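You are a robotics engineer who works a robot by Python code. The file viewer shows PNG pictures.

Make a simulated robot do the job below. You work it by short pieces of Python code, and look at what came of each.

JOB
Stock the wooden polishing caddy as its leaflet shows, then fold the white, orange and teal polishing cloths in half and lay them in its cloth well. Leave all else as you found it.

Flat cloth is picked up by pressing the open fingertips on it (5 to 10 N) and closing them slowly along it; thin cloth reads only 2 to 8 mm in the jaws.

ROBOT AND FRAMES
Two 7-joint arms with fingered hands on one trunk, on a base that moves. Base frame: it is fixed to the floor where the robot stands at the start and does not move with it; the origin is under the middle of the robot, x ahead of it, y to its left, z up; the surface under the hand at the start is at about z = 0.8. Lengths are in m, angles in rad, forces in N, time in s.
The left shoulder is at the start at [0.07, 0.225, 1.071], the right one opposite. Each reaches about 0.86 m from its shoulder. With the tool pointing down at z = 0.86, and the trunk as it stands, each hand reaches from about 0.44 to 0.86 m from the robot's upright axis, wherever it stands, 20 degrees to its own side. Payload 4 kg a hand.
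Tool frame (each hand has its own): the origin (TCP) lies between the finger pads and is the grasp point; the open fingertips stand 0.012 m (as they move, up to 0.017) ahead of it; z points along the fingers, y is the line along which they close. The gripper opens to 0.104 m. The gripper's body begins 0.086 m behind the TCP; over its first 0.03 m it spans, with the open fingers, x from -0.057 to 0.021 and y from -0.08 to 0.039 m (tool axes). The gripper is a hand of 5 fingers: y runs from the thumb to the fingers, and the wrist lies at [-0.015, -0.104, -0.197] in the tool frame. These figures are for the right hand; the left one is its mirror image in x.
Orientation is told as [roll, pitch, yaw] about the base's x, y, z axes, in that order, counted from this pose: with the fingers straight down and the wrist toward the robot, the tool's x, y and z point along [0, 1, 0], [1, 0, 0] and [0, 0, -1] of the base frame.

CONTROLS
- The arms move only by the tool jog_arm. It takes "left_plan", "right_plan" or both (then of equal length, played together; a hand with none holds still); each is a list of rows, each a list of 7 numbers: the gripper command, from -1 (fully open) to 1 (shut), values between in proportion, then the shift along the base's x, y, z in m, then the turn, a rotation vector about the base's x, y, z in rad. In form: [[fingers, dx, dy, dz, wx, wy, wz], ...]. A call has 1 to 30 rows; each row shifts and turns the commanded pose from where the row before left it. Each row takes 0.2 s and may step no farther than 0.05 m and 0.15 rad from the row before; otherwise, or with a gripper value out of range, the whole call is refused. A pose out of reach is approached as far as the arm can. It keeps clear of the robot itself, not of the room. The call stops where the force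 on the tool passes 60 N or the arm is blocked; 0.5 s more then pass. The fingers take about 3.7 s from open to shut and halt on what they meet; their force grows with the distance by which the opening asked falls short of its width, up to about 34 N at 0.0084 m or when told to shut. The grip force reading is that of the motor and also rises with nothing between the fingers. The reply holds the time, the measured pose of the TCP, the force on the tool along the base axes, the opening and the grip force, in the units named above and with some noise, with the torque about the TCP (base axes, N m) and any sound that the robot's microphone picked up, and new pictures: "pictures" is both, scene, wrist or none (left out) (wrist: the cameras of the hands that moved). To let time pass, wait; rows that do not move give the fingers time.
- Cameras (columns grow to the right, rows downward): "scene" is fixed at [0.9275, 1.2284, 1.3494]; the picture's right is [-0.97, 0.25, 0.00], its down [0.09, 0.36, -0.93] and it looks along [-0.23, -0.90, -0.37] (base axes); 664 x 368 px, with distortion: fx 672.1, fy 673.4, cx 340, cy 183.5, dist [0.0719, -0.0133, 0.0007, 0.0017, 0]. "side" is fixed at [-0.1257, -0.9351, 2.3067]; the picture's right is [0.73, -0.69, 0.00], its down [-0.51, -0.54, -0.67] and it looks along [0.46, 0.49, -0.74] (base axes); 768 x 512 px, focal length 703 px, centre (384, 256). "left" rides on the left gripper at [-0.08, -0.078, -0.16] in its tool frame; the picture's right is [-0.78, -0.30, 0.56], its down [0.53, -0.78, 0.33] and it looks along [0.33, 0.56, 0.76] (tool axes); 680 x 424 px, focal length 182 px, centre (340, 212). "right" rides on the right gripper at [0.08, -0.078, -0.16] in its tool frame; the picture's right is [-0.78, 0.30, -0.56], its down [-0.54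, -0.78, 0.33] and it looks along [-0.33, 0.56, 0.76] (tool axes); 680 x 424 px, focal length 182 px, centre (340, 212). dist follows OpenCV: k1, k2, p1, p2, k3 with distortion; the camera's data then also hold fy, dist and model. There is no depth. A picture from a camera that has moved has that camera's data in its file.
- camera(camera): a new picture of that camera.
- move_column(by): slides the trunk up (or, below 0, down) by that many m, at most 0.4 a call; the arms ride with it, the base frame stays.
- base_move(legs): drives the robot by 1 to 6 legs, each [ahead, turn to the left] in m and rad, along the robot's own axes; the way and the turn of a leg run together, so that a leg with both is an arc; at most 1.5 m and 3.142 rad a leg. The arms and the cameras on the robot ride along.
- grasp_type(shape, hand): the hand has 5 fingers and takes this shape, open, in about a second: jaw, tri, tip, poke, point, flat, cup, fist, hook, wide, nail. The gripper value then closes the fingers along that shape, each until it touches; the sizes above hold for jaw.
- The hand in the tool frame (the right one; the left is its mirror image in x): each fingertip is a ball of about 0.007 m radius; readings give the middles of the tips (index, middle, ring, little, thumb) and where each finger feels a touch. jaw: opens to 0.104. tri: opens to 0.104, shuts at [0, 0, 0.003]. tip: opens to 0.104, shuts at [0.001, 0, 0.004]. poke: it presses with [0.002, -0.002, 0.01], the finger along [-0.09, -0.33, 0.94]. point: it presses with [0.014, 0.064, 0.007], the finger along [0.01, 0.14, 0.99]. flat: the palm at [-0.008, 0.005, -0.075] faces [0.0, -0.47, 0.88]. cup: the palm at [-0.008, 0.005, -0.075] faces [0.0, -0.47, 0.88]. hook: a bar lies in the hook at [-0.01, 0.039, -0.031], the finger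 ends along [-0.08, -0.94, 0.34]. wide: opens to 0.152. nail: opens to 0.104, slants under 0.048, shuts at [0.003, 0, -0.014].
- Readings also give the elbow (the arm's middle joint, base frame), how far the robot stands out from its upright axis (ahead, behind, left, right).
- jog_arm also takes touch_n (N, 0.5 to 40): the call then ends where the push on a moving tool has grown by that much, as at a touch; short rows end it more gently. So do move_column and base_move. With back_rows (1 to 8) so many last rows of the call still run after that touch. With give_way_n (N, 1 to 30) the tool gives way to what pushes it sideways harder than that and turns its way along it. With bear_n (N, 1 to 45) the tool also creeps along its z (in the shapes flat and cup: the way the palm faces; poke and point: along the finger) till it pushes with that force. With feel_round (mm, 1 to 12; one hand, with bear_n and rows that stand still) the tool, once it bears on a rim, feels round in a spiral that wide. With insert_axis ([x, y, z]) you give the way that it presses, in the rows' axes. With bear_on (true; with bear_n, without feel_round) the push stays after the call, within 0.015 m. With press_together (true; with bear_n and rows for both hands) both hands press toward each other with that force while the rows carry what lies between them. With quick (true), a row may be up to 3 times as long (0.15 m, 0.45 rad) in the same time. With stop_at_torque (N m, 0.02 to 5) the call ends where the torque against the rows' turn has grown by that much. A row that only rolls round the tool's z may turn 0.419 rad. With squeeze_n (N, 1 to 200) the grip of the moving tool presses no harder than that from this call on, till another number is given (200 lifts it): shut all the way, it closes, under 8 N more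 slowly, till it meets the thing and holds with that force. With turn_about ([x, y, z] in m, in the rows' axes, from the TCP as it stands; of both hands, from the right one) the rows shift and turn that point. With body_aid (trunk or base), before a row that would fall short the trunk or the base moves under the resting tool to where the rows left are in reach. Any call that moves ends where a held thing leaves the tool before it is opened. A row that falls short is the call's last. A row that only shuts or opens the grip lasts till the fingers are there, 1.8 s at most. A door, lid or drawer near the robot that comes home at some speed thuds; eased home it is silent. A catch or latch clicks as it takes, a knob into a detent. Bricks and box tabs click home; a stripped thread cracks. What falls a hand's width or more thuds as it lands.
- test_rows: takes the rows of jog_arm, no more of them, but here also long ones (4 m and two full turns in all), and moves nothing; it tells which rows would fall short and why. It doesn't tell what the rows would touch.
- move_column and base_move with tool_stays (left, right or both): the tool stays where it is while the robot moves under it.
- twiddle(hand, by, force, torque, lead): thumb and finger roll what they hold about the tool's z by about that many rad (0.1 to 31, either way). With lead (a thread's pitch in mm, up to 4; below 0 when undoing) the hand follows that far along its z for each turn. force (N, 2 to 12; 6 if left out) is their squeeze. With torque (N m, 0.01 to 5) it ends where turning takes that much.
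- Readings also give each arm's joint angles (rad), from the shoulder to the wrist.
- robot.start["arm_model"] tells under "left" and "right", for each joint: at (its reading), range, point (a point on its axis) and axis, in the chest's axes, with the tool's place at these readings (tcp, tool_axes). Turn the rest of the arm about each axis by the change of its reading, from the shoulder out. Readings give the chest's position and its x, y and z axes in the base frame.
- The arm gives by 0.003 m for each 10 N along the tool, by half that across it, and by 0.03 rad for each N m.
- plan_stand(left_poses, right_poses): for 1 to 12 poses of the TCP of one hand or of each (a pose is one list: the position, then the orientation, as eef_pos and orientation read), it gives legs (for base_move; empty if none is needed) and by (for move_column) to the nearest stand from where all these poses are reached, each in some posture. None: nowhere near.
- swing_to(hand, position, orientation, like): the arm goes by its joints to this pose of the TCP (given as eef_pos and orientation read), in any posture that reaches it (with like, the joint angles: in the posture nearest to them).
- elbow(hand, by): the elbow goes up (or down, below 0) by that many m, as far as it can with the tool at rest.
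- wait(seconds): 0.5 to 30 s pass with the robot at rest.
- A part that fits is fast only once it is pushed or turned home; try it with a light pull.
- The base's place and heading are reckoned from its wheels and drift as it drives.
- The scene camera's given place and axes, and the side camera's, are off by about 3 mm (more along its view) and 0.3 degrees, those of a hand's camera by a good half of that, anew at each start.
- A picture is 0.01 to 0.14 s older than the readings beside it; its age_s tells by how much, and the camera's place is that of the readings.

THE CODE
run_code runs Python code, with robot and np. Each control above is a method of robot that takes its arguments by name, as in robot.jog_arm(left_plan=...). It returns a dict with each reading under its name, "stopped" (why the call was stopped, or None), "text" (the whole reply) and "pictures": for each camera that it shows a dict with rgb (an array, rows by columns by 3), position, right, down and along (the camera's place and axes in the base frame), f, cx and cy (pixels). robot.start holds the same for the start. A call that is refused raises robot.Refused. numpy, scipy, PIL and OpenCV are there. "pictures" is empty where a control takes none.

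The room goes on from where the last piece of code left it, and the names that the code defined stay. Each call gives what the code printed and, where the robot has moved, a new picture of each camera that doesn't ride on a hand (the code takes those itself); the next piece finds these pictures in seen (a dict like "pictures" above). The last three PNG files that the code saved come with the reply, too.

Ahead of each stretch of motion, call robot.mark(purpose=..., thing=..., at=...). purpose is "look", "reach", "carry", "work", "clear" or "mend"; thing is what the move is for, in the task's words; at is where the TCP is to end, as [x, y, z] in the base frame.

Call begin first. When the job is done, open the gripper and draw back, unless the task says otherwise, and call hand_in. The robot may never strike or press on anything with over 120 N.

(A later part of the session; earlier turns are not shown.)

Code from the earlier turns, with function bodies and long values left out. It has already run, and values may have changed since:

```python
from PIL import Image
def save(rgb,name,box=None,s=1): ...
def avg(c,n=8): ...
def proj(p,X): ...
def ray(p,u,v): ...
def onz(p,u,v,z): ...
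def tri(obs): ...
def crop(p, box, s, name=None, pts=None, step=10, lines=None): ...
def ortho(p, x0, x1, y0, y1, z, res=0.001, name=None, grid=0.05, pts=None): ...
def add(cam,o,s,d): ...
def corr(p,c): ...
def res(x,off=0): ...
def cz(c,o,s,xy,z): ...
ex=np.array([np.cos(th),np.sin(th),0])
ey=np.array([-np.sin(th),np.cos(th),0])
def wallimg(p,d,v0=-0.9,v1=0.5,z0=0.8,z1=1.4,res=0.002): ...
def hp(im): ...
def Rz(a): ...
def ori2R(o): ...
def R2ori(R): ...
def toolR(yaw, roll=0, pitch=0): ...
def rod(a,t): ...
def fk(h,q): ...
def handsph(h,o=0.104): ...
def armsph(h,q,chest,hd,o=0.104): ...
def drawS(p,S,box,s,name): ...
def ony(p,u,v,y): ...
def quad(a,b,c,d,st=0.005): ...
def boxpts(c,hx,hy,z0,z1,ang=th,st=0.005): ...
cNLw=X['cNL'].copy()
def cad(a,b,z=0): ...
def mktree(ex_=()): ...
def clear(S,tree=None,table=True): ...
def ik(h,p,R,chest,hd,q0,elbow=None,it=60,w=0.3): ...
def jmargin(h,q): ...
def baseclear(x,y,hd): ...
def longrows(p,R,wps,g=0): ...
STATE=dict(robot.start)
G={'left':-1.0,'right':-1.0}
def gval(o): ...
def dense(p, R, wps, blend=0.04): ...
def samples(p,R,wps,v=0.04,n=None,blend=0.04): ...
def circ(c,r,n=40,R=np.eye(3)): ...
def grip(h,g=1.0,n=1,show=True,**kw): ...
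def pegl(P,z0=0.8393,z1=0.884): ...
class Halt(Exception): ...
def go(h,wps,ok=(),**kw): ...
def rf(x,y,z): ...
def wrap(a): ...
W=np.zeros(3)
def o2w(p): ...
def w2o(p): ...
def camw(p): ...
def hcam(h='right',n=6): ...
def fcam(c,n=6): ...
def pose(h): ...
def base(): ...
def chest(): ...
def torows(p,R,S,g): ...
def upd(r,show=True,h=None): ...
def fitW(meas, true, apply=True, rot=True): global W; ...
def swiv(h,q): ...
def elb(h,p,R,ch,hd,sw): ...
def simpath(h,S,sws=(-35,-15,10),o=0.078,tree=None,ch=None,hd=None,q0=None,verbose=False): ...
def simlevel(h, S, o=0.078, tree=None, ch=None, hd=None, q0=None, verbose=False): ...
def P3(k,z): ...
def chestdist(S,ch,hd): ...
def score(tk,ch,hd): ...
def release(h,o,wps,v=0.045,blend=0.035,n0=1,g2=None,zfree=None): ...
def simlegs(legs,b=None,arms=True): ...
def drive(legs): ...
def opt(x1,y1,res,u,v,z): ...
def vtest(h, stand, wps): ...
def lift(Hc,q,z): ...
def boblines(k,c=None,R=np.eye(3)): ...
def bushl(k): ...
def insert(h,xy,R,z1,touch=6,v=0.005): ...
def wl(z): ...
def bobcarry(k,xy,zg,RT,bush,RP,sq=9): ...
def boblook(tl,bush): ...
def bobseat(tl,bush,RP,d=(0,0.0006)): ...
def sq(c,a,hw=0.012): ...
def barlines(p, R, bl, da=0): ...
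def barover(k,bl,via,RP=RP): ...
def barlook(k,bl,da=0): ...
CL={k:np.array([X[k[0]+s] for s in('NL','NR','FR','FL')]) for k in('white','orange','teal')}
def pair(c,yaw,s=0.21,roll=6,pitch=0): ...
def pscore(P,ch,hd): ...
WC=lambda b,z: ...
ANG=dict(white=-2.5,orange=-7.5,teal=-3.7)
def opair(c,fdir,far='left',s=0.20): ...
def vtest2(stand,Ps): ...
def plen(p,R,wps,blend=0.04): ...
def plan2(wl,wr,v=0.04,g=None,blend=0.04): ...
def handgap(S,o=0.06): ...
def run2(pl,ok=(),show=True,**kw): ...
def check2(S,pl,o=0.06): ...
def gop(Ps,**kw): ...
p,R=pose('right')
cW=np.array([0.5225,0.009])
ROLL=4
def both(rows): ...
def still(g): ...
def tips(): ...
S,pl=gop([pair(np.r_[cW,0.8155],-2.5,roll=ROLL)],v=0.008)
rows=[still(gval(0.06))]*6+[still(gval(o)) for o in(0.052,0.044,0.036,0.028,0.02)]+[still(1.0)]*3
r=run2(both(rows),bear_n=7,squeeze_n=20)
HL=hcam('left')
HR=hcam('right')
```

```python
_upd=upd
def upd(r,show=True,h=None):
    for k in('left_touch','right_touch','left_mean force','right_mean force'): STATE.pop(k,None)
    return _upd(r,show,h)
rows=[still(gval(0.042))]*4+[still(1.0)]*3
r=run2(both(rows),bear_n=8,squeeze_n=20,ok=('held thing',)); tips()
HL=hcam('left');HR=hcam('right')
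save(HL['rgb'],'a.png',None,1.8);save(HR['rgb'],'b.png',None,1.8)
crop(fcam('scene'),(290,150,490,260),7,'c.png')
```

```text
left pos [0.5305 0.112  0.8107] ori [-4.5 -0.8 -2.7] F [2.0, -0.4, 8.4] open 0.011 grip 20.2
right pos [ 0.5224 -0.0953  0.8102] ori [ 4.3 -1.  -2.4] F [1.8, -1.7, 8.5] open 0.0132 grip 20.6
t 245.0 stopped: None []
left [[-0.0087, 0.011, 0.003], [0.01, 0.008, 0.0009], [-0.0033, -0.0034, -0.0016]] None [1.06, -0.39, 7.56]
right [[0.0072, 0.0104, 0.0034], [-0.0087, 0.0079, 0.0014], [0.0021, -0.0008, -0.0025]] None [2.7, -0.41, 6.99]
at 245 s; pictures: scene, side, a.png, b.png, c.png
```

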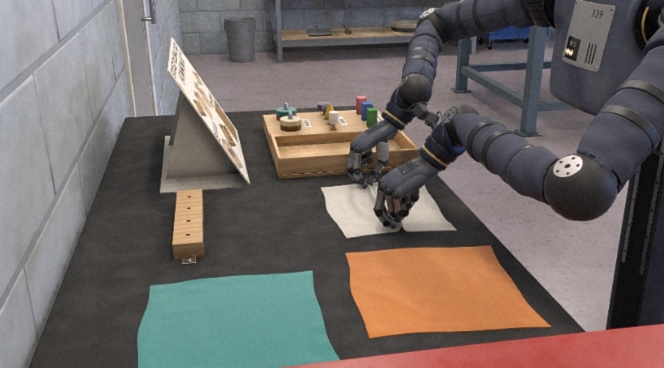

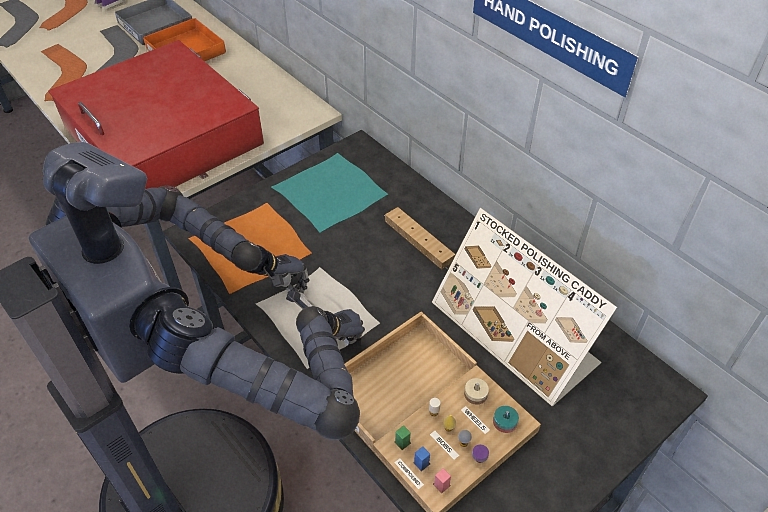

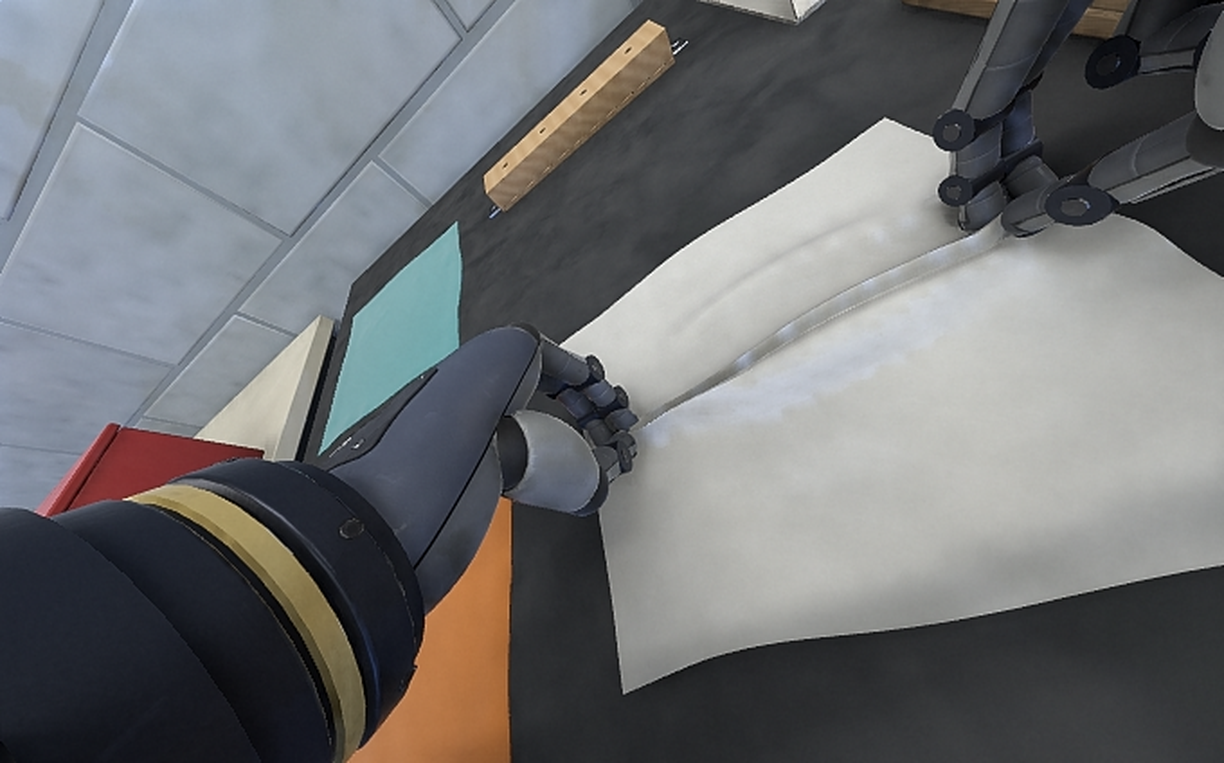

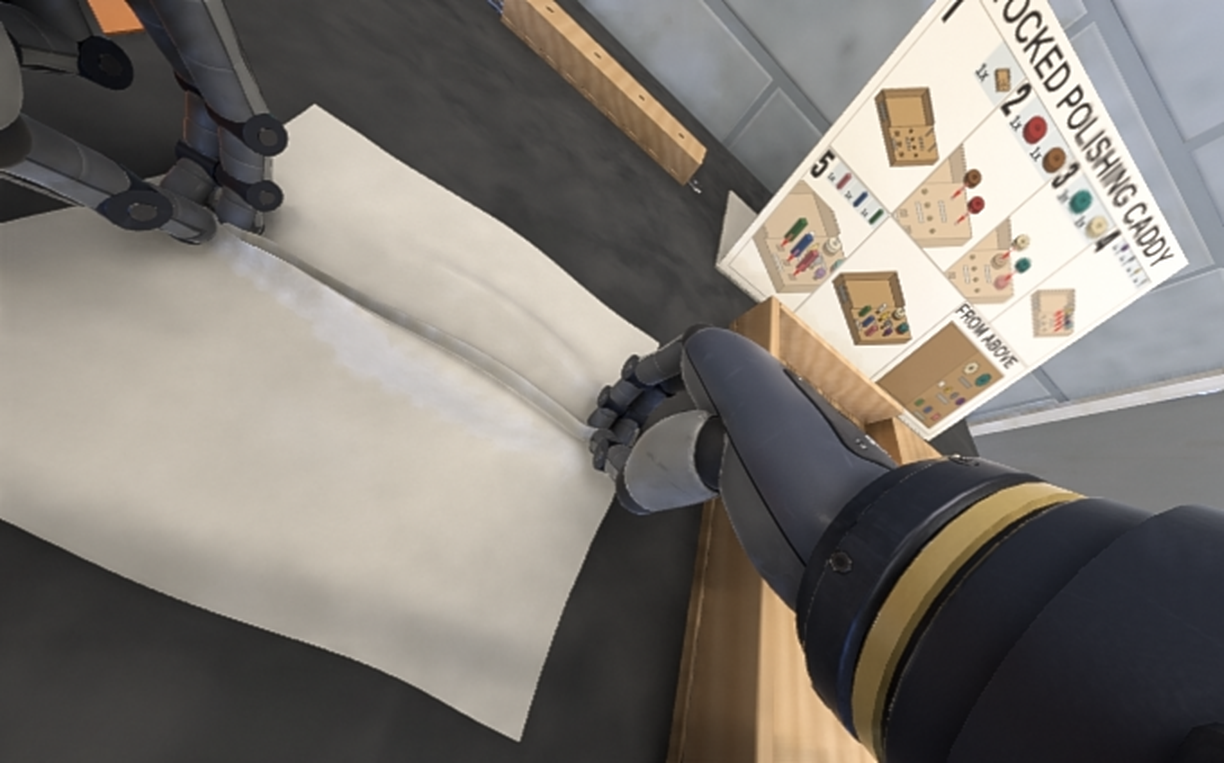

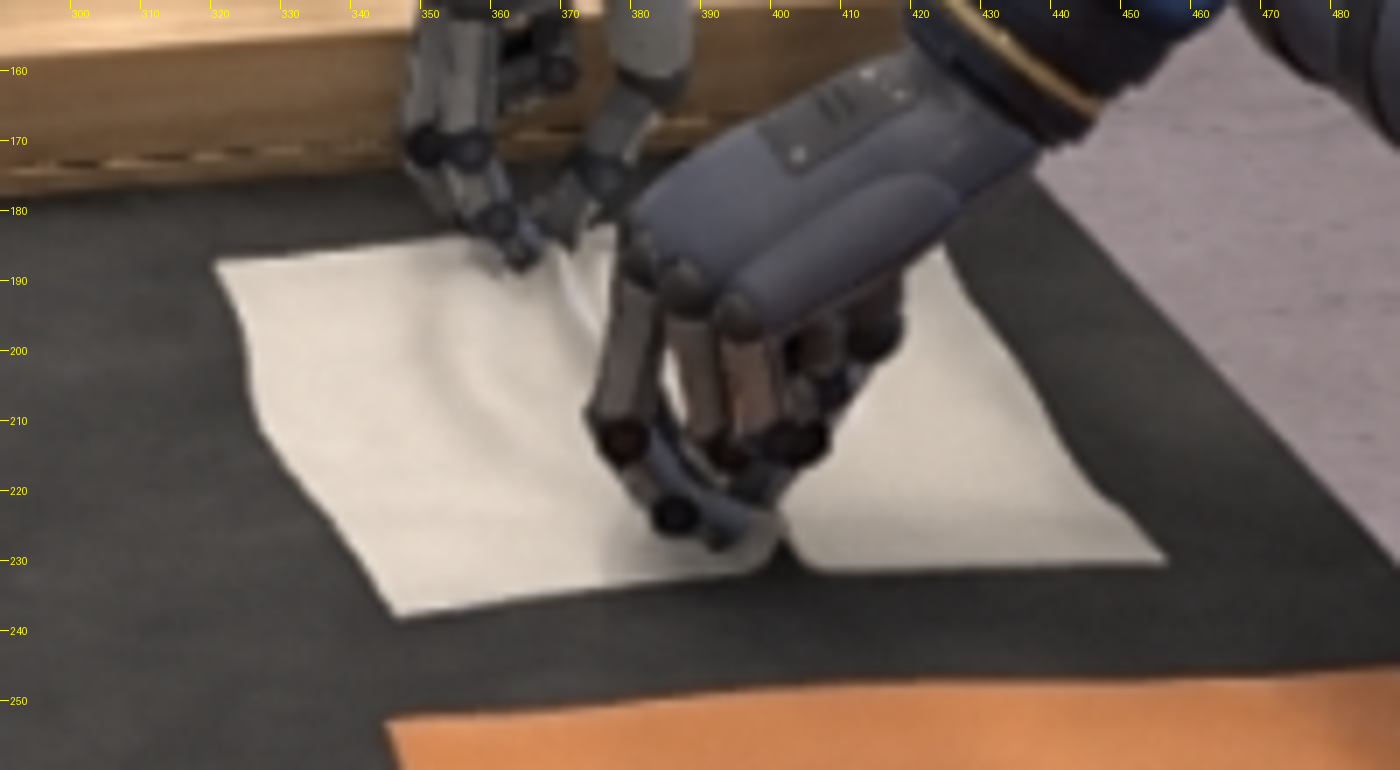

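```python
ortho(HR,0.36,0.70,-0.16,0.18,0.802,0.0004,'a.png',grid=0.02)
robot.mark(purpose='work',thing='white polishing cloth',at=[float(a) for a in w2o(np.r_[cW,0.97])])
g=1.0
rows=[[g,0,0,dz,0,0,0] for dz in[0.005,0.008,0.012,0.015,0.02,0.02,0.02,0.02,0.02,0.015,0.01,0.005]]
r=run2(both(rows),ok=('held thing',)); tips()
HL=hcam('left',3);HR=hcam('right',3)
save(HR['rgb'],'b.png',None,1.8)
crop(fcam('scene',3),(290,80,490,260),6,'c.png')
```

```text
left pos [0.5285 0.1125 0.9758] ori [-4.3 -0.2 -2.8] F [0.5, -0.6, -0.8] open 0.0028 grip 20.4
right pos [ 0.52   -0.0953  0.976 ] ori [ 4.2 -0.5 -2.3] F [-1.2, 0.4, -0.1] open 0.0048 grip 19.7
t 247.8 stopped: None []
left [[-0.008, 0.0099, 0.0044], [0.007, 0.0054, 0.0036], [-0.0035, -0.0034, 0.0012]] None None
right [[0.0088, 0.01, 0.0039], [-0.0094, 0.006, 0.0025], [0.002, -0.0005, -0.0005]] None None
at 249 s; pictures: scene, side, a.png, b.png, c.png
```

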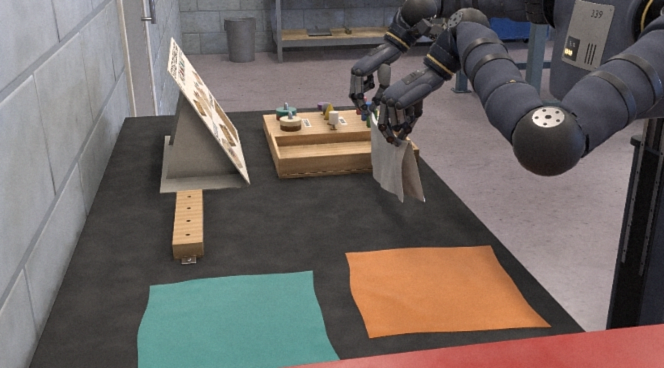

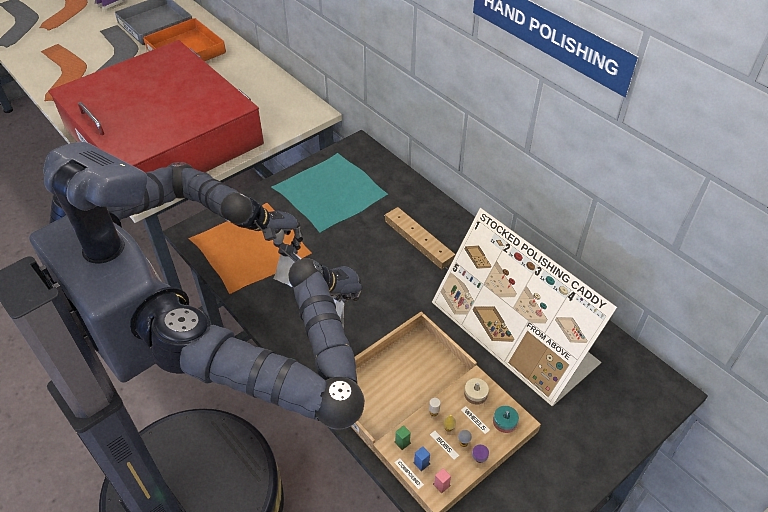

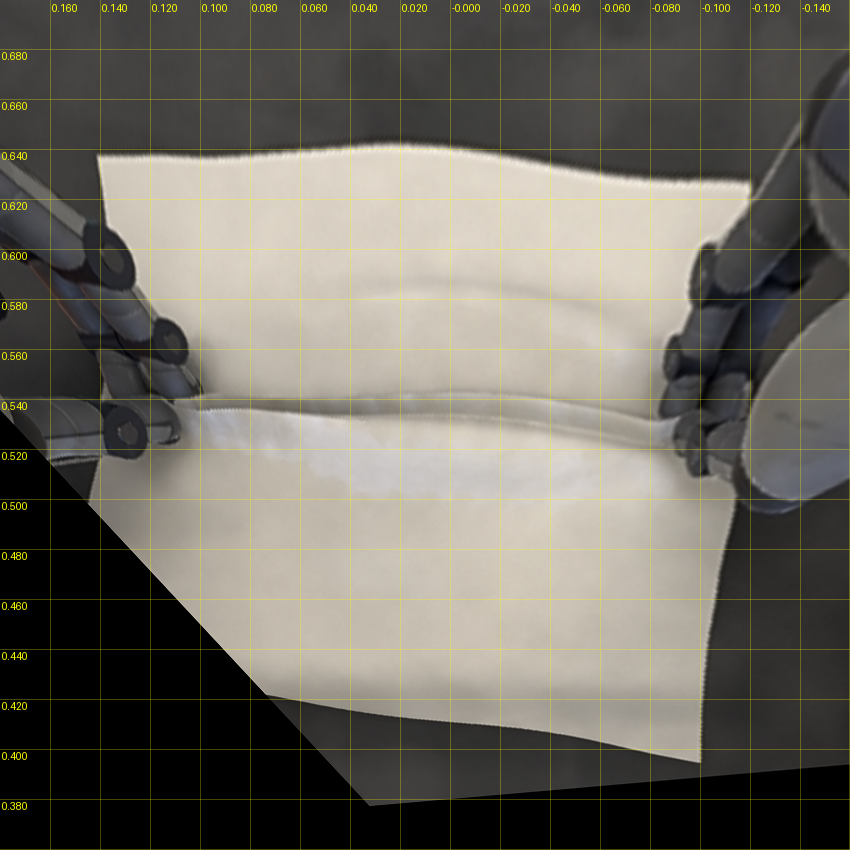

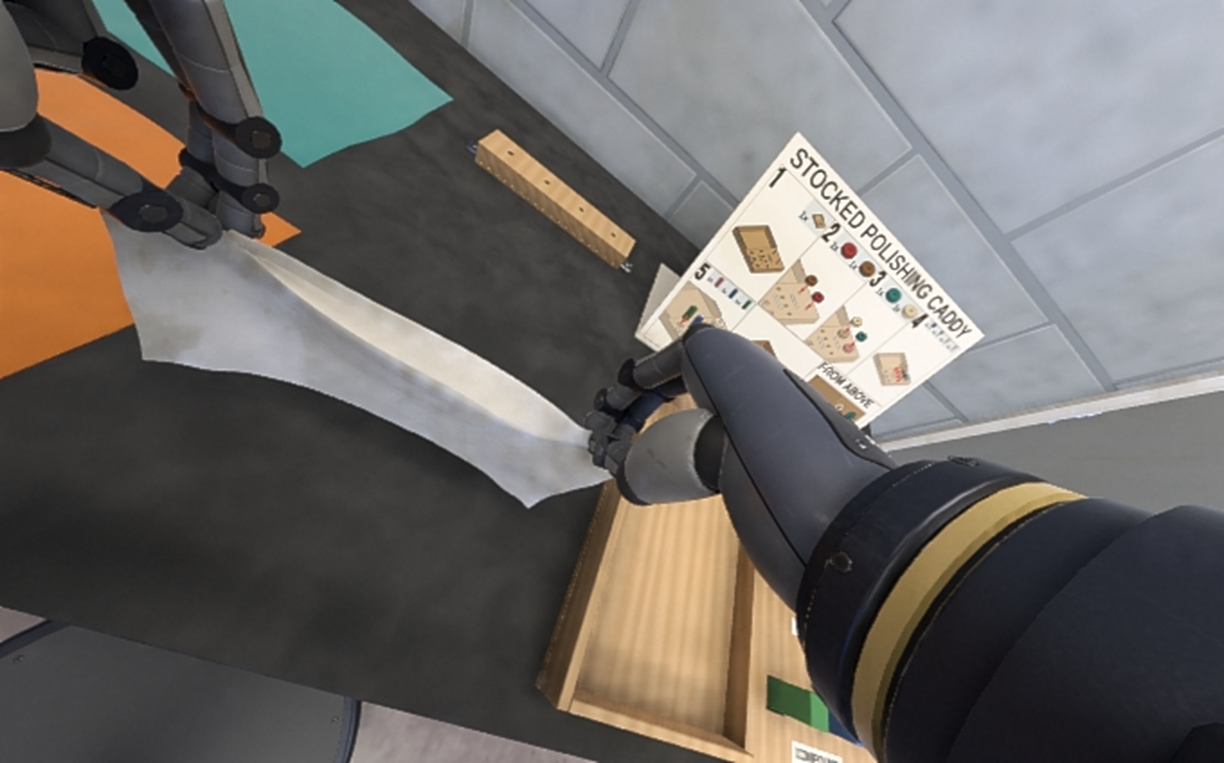

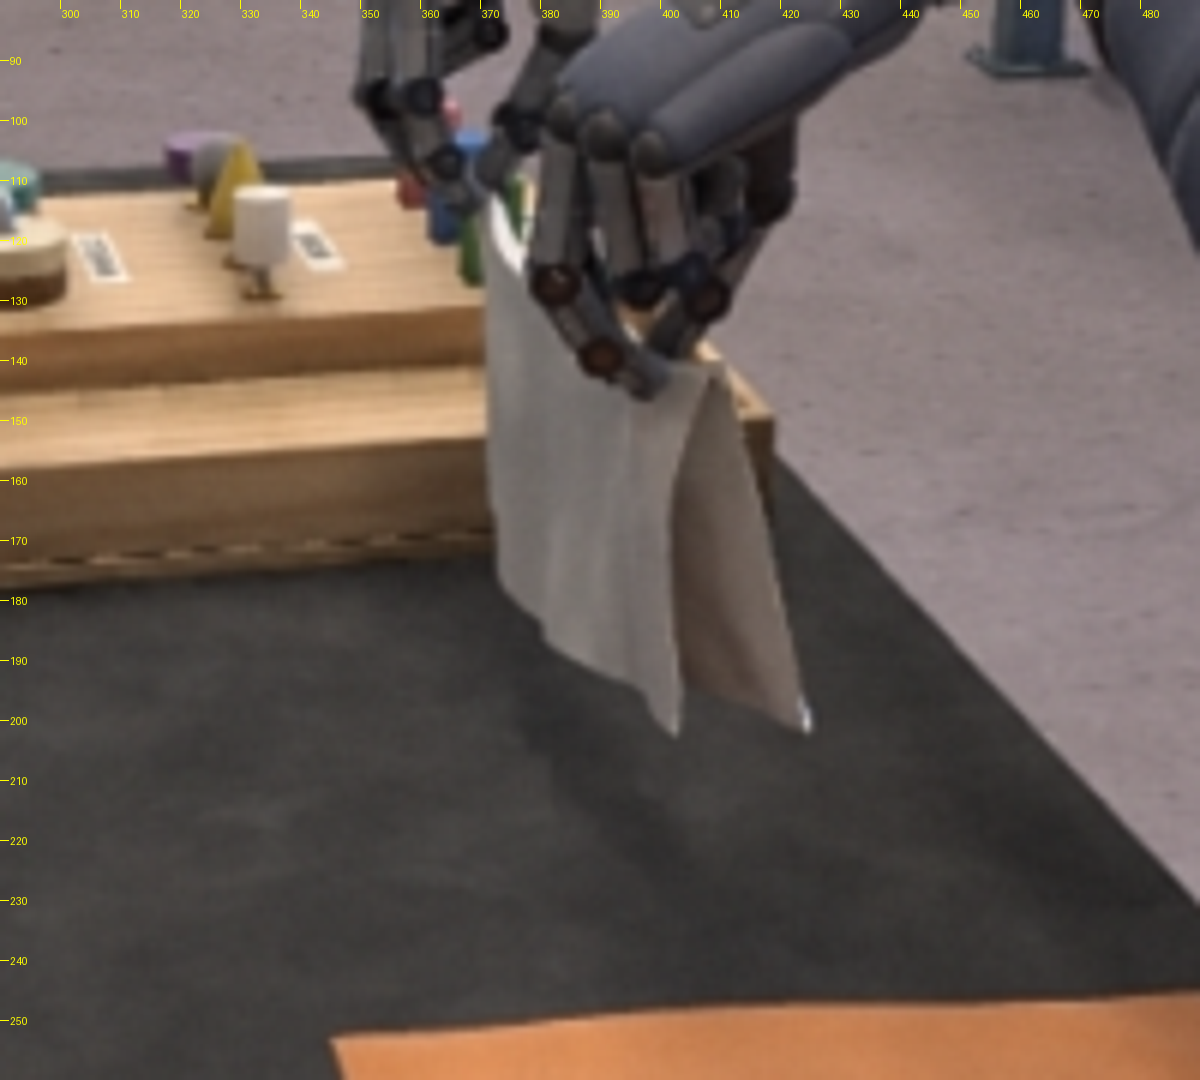

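```python
import inspect
print(W, base(), chest())
```

```text
[-0.05084495 -0.00633984  0.0967015 ] [ 0.05955385  0.12744429 -0.0262985 ] [0.06288302 0.12937474 1.193     ]
at 249 s; pictures: none, as the robot has not moved
```

```python
sc=fcam('scene'); sd=fcam('side'); HL=hcam('left'); HR=hcam('right')
Image.fromarray(sc['rgb']).resize((1328,736),Image.BICUBIC).save('a.png')
Image.fromarray(sd['rgb']).resize((1536,1024),Image.BICUBIC).save('b.png')
Image.fromarray(np.vstack([HL['rgb'],HR['rgb']])).resize((1020,1272),Image.BICUBIC).save('c.png')
print(cNLw, ex, ey, WC(-0.105,0.812), ROLL, ANG)
print({k:np.round(v,3).tolist() for k,v in CL.items()})
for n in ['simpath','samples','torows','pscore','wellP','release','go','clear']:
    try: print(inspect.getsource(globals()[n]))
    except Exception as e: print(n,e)
```

```text
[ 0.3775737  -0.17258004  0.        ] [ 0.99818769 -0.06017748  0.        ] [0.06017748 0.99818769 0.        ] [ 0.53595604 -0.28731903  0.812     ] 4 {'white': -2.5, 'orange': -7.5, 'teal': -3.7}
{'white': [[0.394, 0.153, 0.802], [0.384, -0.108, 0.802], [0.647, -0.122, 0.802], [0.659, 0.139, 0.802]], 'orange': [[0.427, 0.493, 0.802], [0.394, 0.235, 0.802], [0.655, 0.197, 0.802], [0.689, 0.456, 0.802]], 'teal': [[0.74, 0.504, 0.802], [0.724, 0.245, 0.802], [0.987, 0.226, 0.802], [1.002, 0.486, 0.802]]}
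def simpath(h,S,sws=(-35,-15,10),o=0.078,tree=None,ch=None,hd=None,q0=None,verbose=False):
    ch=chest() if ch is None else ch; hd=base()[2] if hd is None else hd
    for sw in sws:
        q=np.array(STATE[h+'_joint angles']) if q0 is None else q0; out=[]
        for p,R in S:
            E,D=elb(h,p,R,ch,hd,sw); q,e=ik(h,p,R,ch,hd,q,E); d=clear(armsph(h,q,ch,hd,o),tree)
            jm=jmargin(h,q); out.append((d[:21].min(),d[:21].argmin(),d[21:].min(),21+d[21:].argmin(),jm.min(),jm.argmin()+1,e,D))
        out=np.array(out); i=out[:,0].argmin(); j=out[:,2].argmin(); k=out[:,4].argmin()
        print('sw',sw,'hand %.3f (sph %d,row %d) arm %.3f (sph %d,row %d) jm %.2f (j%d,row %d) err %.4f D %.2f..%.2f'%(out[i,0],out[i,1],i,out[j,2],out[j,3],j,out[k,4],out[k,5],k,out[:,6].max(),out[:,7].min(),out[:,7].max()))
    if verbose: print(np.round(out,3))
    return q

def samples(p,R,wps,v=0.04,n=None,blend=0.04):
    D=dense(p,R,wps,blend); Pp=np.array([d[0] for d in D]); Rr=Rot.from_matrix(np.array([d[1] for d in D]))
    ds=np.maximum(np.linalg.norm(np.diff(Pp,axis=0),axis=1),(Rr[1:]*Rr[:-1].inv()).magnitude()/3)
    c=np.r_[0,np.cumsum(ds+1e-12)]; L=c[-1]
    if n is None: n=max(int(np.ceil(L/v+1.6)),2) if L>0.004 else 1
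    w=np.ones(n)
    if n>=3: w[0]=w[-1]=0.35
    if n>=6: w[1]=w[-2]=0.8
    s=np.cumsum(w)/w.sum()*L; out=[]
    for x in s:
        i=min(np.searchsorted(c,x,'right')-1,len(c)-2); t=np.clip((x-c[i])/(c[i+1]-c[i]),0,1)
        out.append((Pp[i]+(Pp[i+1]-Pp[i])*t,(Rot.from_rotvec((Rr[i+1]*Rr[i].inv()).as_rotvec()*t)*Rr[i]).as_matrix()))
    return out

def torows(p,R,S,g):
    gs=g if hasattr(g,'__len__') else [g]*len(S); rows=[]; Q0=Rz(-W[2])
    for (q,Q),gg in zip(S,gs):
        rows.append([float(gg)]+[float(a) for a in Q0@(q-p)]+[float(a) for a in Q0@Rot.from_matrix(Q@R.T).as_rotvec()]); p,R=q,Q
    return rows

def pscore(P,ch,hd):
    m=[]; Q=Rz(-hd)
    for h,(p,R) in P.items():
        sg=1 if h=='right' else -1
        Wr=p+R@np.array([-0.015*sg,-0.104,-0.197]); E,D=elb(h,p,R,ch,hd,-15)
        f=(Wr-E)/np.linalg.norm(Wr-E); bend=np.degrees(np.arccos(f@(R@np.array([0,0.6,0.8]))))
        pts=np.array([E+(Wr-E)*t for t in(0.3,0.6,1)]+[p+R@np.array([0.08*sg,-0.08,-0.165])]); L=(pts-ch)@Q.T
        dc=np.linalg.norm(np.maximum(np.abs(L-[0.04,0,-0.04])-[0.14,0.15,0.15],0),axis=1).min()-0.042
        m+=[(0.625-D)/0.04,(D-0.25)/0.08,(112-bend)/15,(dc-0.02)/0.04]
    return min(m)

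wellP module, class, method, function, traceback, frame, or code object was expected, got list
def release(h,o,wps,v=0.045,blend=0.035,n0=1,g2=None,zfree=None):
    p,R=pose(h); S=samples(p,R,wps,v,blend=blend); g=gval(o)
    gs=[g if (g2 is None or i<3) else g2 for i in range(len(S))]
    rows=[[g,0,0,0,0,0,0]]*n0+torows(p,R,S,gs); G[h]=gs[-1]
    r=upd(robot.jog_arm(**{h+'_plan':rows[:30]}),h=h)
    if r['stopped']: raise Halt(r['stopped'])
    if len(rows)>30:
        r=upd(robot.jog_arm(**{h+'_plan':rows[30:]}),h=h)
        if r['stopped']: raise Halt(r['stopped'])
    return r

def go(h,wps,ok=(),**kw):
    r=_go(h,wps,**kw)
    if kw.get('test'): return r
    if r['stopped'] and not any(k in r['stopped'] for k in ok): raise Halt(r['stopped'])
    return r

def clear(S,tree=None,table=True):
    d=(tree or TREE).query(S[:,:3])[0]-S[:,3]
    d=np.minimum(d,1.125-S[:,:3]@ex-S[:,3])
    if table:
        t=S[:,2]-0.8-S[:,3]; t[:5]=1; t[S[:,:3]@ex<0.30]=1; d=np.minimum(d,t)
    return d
at 249 s; pictures: a.png, b.png, c.png
```

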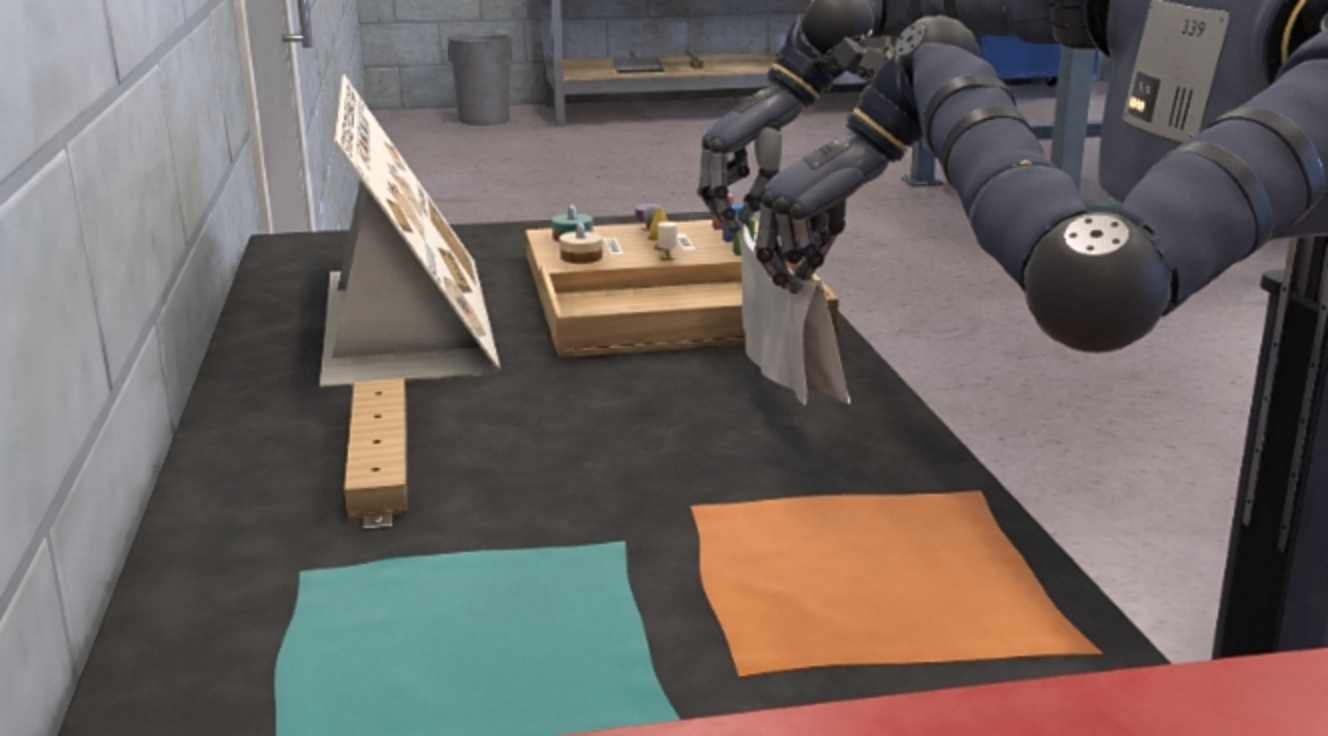

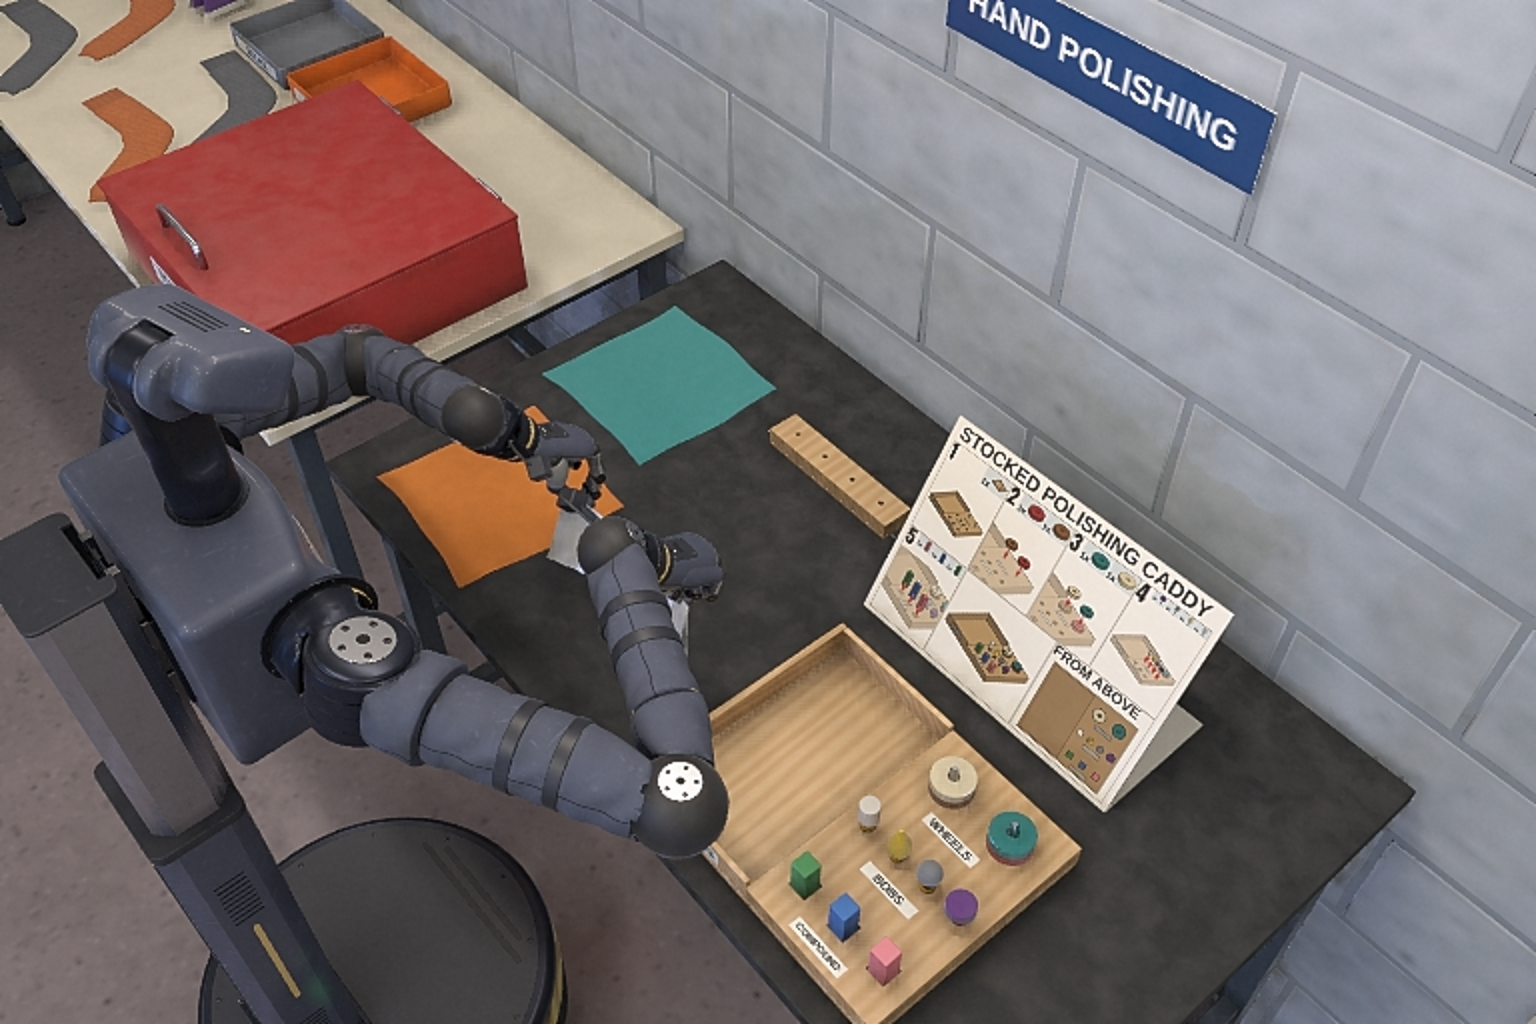

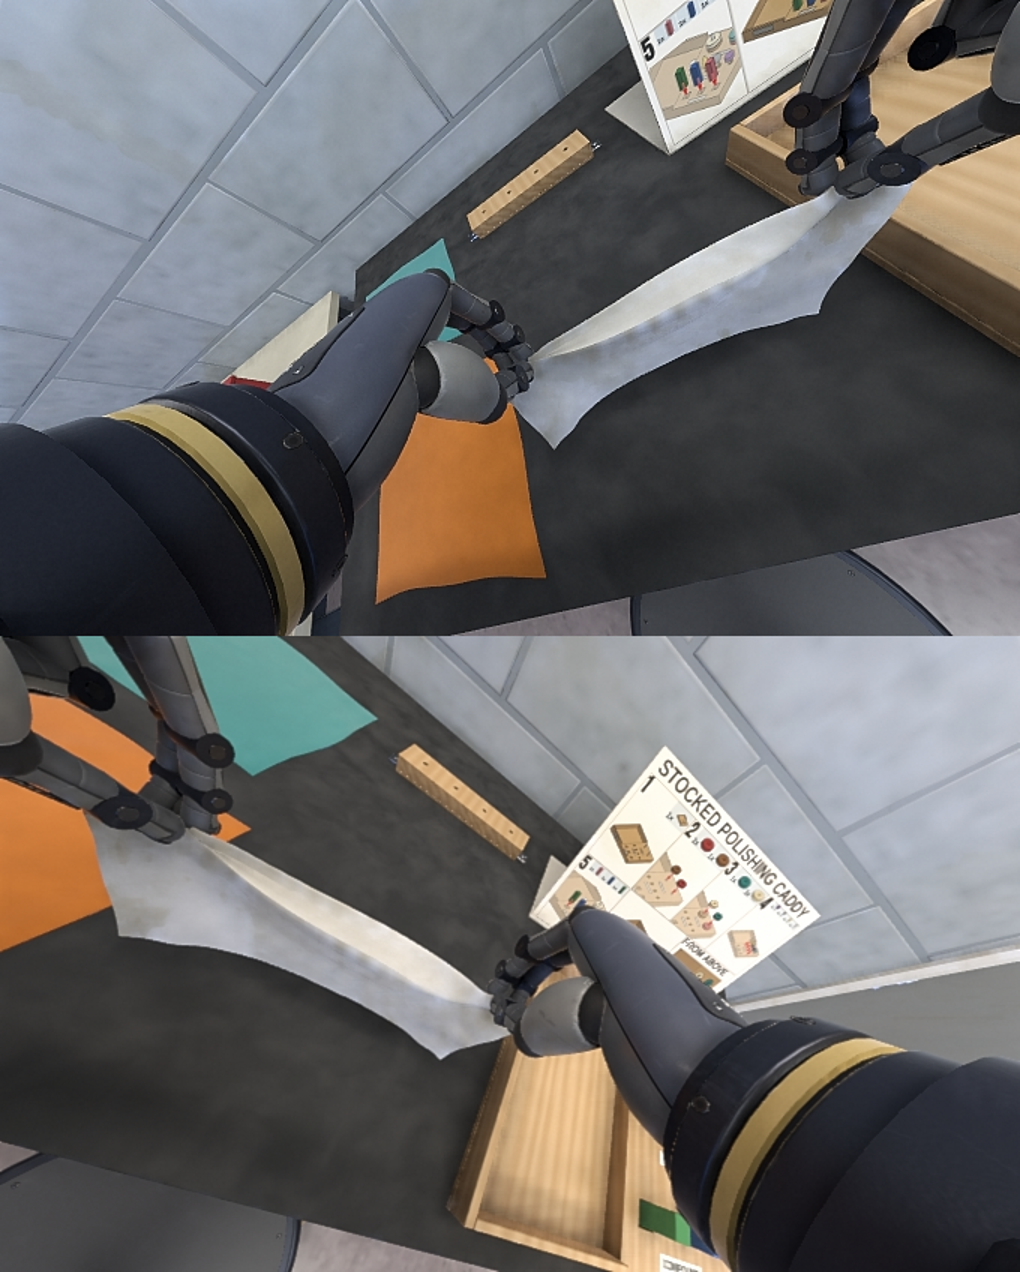

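```python
YW=-93.45
def layP(dz=0.0,s=0.207,bf=-0.052,pit=0):
    pts=[(-0.170,1.01,0),(-0.180,0.957,0),(-0.135,0.922,0.3),(-0.088,0.878,0.7),(bf,0.830,1),(bf+0.02,0.885,1)]
    return [pair(WC(b,z+dz),YW,s=s,roll=ROLL,pitch=pit*k) for b,z,k in pts]
def arc(b,legs):
    b=np.array(b,float)
    for a,t in legs:
        n=30
        for i in range(n):
            b[2]+=t/n/2; b[:2]+=a/n*np.array([np.cos(b[2]),np.sin(b[2])]); b[2]+=t/n/2
    return b
Ps=layP()
for legs in [[(0,-58)],[(0.06,-56)],[(0.10,-50)],[(0.10,-56)],[(0.10,-62)],[(0.14,-50)],[(0.14,-56)],[(0.10,0),(0.0,-60)],[(0.10,0),(0.04,-60)],[(0.10,0),(0.04,-66)],[(0.17,0),(0,-60)],[(0.17,0),(0,-66)],[(0.17,0),(0,-72)]]:
    b=arc(base(),[(a,np.radians(t)) for a,t in legs]); ch=np.r_[b[:2],chest()[2]]
    sc_=[pscore(P,ch,b[2]) for P in Ps]
    print(legs,np.round(b[:2],3),round(np.degrees(b[2]),1),np.round(sc_,2),vtest2([*b,ch[2]],Ps))
print(np.round(handsph('right',0.03),3))
```

```text
[(0, -58)] [0.06  0.127] -59.5 [0.58 0.9  0.84 0.85 1.   0.52] ['every row is in reach']
[(0.06, -56)] [0.11  0.099] -57.5 [0.01 0.37 0.29 0.32 0.48 0.01] ['every row is in reach']
[(0.1, -50)] [0.146 0.084] -51.5 [-0.45 -0.08 -0.14 -0.11  0.07 -0.41] ['every row is in reach']
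[(0.1, -56)] [0.143 0.08 ] -57.5 [-0.28  0.09  0.02  0.05  0.22 -0.25] ['every row is in reach']
[(0.1, -62)] [0.14  0.076] -63.5 [-0.09  0.27  0.2   0.22  0.39 -0.09] ['every row is in reach']
[(0.14, -50)] [0.181 0.067] -51.5 [-0.7  -0.32 -0.39 -0.34 -0.16 -0.64] ['every row is in reach']
[(0.14, -56)] [0.177 0.061] -57.5 [-0.55 -0.17 -0.24 -0.2  -0.02 -0.5 ] ['every row is in reach']
[(0.1, 0), (0.0, -60)] [0.16  0.125] -61.5 [ 0.11  0.47  0.37  0.36  0.49 -0.  ] ['every row is in reach']
[(0.1, 0), (0.04, -60)] [0.192 0.105] -61.5 [-0.16  0.21  0.11  0.1   0.24 -0.25] ['every row is in reach']
[(0.1, 0), (0.04, -66)] [0.191 0.103] -67.5 [ 0.03  0.39  0.29  0.28  0.41 -0.09] ['every row is in reach']
[(0.17, 0), (0, -60)] [0.229 0.123] -61.5 [-0.13  0.25  0.13  0.1   0.22 -0.3 ] ['every row is in reach']
[(0.17, 0), (0, -66)] [0.229 0.123] -67.5 [ 0.06  0.43  0.31  0.27  0.39 -0.13] ['every row is in reach']
[(0.17, 0), (0, -72)] [0.229 0.123] -73.5 [0.25 0.62 0.5  0.45 0.56 0.05] ['every row is in reach']
[[ 0.006  0.022  0.003  0.008]
 [-0.011  0.022  0.004  0.008]
 [-0.028  0.022  0.     0.008]
 [-0.043  0.022 -0.019  0.008]
 [ 0.    -0.022  0.002  0.009]
 [ 0.008  0.043 -0.035  0.011]
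 [-0.012  0.043 -0.035  0.011]
 [-0.03   0.041 -0.036  0.011]
 [-0.046  0.031 -0.045  0.01 ]
 [ 0.008  0.03  -0.075  0.014]
 [-0.018  0.03  -0.078  0.014]
 [-0.044  0.02  -0.076  0.014]
 [ 0.    -0.039 -0.025  0.012]
 [ 0.    -0.048 -0.06   0.017]
 [ 0.    -0.045 -0.09   0.022]
 [-0.002 -0.01  -0.1    0.024]
 [-0.034 -0.01  -0.1    0.024]
 [-0.015 -0.055 -0.131  0.04 ]
 [-0.015 -0.104 -0.197  0.042]
 [ 0.08  -0.081 -0.165  0.024]
 [ 0.04  -0.07  -0.15   0.012]]
at 249 s; pictures: scene, side
```

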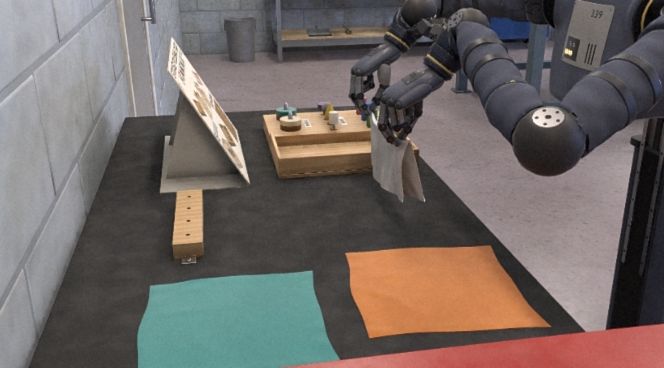

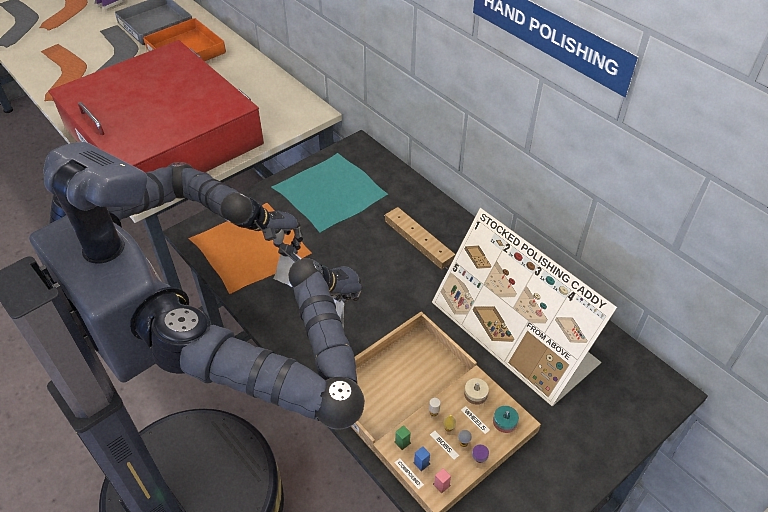

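```python
b0=base(); zc=chest()[2]
for c,yaw in [((0.55,-0.12),-35),((0.55,-0.15),-45),((0.56,-0.17),-45),((0.56,-0.17),-55),((0.56,-0.20),-55),((0.57,-0.2),-62),((0.56,-0.24),-62)]:
    P=pair((*c,1.03),yaw,s=0.203,roll=ROLL)
    out=[]
    for hd in(-1.5,-20,-40,-59.5,-64):
        t=vtest2([b0[0],b0[1],np.radians(hd),zc],[P])
        out.append((round(pscore(P,np.r_[b0[:2],zc],np.radians(hd)),2),'ok' if t==['every row is in reach'] else t[0][:110]))
    print(c,yaw,out)
```

```text
(0.55, -0.12) -35 [(np.float64(0.34), 'ok'), (np.float64(1.03), 'ok'), (np.float64(1.27), 'ok'), (np.float64(0.46), 'ok'), (np.float64(0.31), 'ok')]
(0.55, -0.15) -45 [(np.float64(0.27), 'ok'), (np.float64(0.62), 'ok'), (np.float64(1.13), 'ok'), (np.float64(0.96), 'ok'), (np.float64(0.81), 'ok')]
(0.56, -0.17) -45 [(np.float64(0.46), 'ok'), (np.float64(0.82), 'ok'), (np.float64(1.3), 'ok'), (np.float64(1.19), 'ok'), (np.float64(1.04), 'ok')]
(0.56, -0.17) -55 [(np.float64(-0.04), 'ok'), (np.float64(0.2), 'ok'), (np.float64(0.73), 'ok'), (np.float64(1.38), 'ok'), (np.float64(1.38), 'ok')]
(0.56, -0.2) -55 [(np.float64(0.24), 'ok'), (np.float64(0.42), 'ok'), (np.float64(0.92), 'ok'), (np.float64(1.56), 'ok'), (np.float64(1.57), 'ok')]
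(0.57, -0.2) -62 [(np.float64(-0.38), "left hand would fall short: row 1 (row 1: the arm would meet the robot's body; short by 0.012 m and 0.035 rad;"), (np.float64(0.05), 'ok'), (np.float64(0.58), 'ok'), (np.float64(1.26), 'ok'), (np.float64(1.43), 'ok')]
(0.56, -0.24) -62 [(np.float64(-0.83), "left hand would fall short: row 1 (row 1: the arm would meet the robot's body; short by 0.037 m and 0.122 rad;"), (np.float64(0.31), 'ok'), (np.float64(0.79), 'ok'), (np.float64(1.44), 'ok'), (np.float64(1.61), 'ok')]
at 249 s; pictures: scene, side
```

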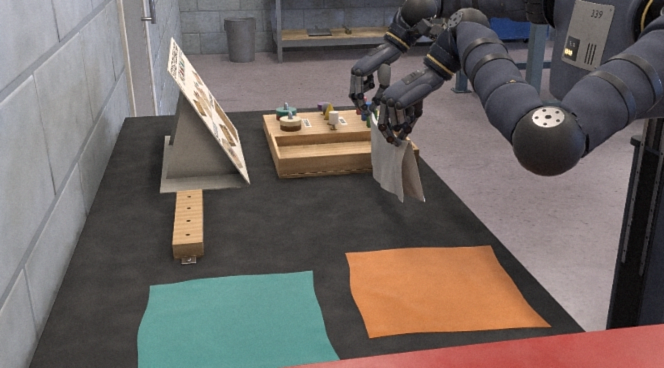

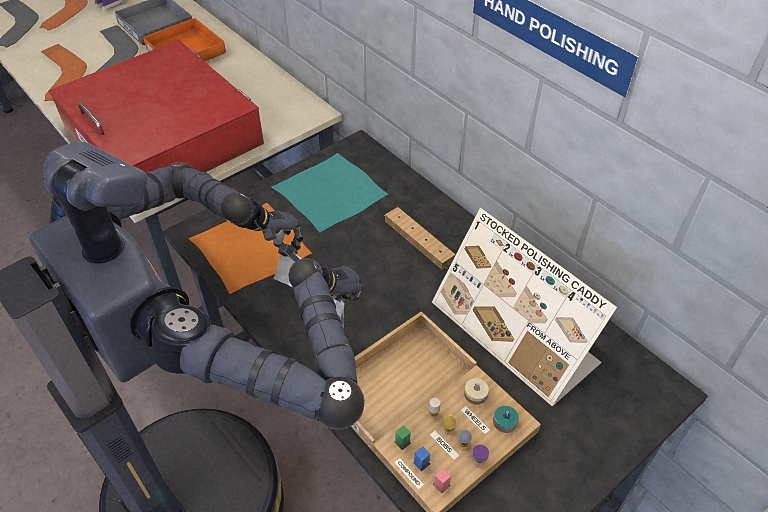

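```python
Pm=[pair((0.53,-0.02,1.015),-8,s=0.205,roll=ROLL),pair((0.56,-0.16,1.02),-44,s=0.203,roll=ROLL)]
S,pl=gop(Pm,v=0.03)
if check2(S,pl,o=0.005):
    robot.mark(purpose='carry',thing='white polishing cloth',at=[float(a) for a in w2o(WC(-0.052,0.83))])
    r=run2(pl,pictures='wrist')
    tips()
    Image.fromarray(np.vstack([r['pictures']['left']['rgb'],r['pictures']['right']['rgb']])).save('c.png')
```

```text
11 rows ['every row is in reach'] gap 0.010
sw -20 hand 0.181 (sph 0,row 10) arm 0.246 (sph 21,row 0) jm 0.24 (j6,row 0) err 0.0000 D 0.36..0.56
sw -20 hand 0.133 (sph 2,row 0) arm 0.200 (sph 21,row 0) jm 0.12 (j6,row 10) err 0.0000 D 0.28..0.29
left pos [ 0.6301 -0.0877  1.0201] ori [ -4.   -0.2 -44.1] F [-0.7, 1.1, -0.6] open 0.0028 grip 19.8
right pos [ 0.4897 -0.233   1.0189] ori [  4.1   0.2 -44. ] F [-0.5, 0.5, 0.1] open 0.0048 grip 19.8
t 252.1 stopped: None []
left [[-0.008, 0.0099, 0.0044], [0.0067, 0.0051, 0.0021], [-0.0043, -0.0035, 0.0012]] None None
right [[0.0075, 0.0096, 0.0041], [-0.0094, 0.0049, 0.0019], [0.002, -0.0005, -0.0005]] None None
at 253 s; pictures: scene, side, c.png
```

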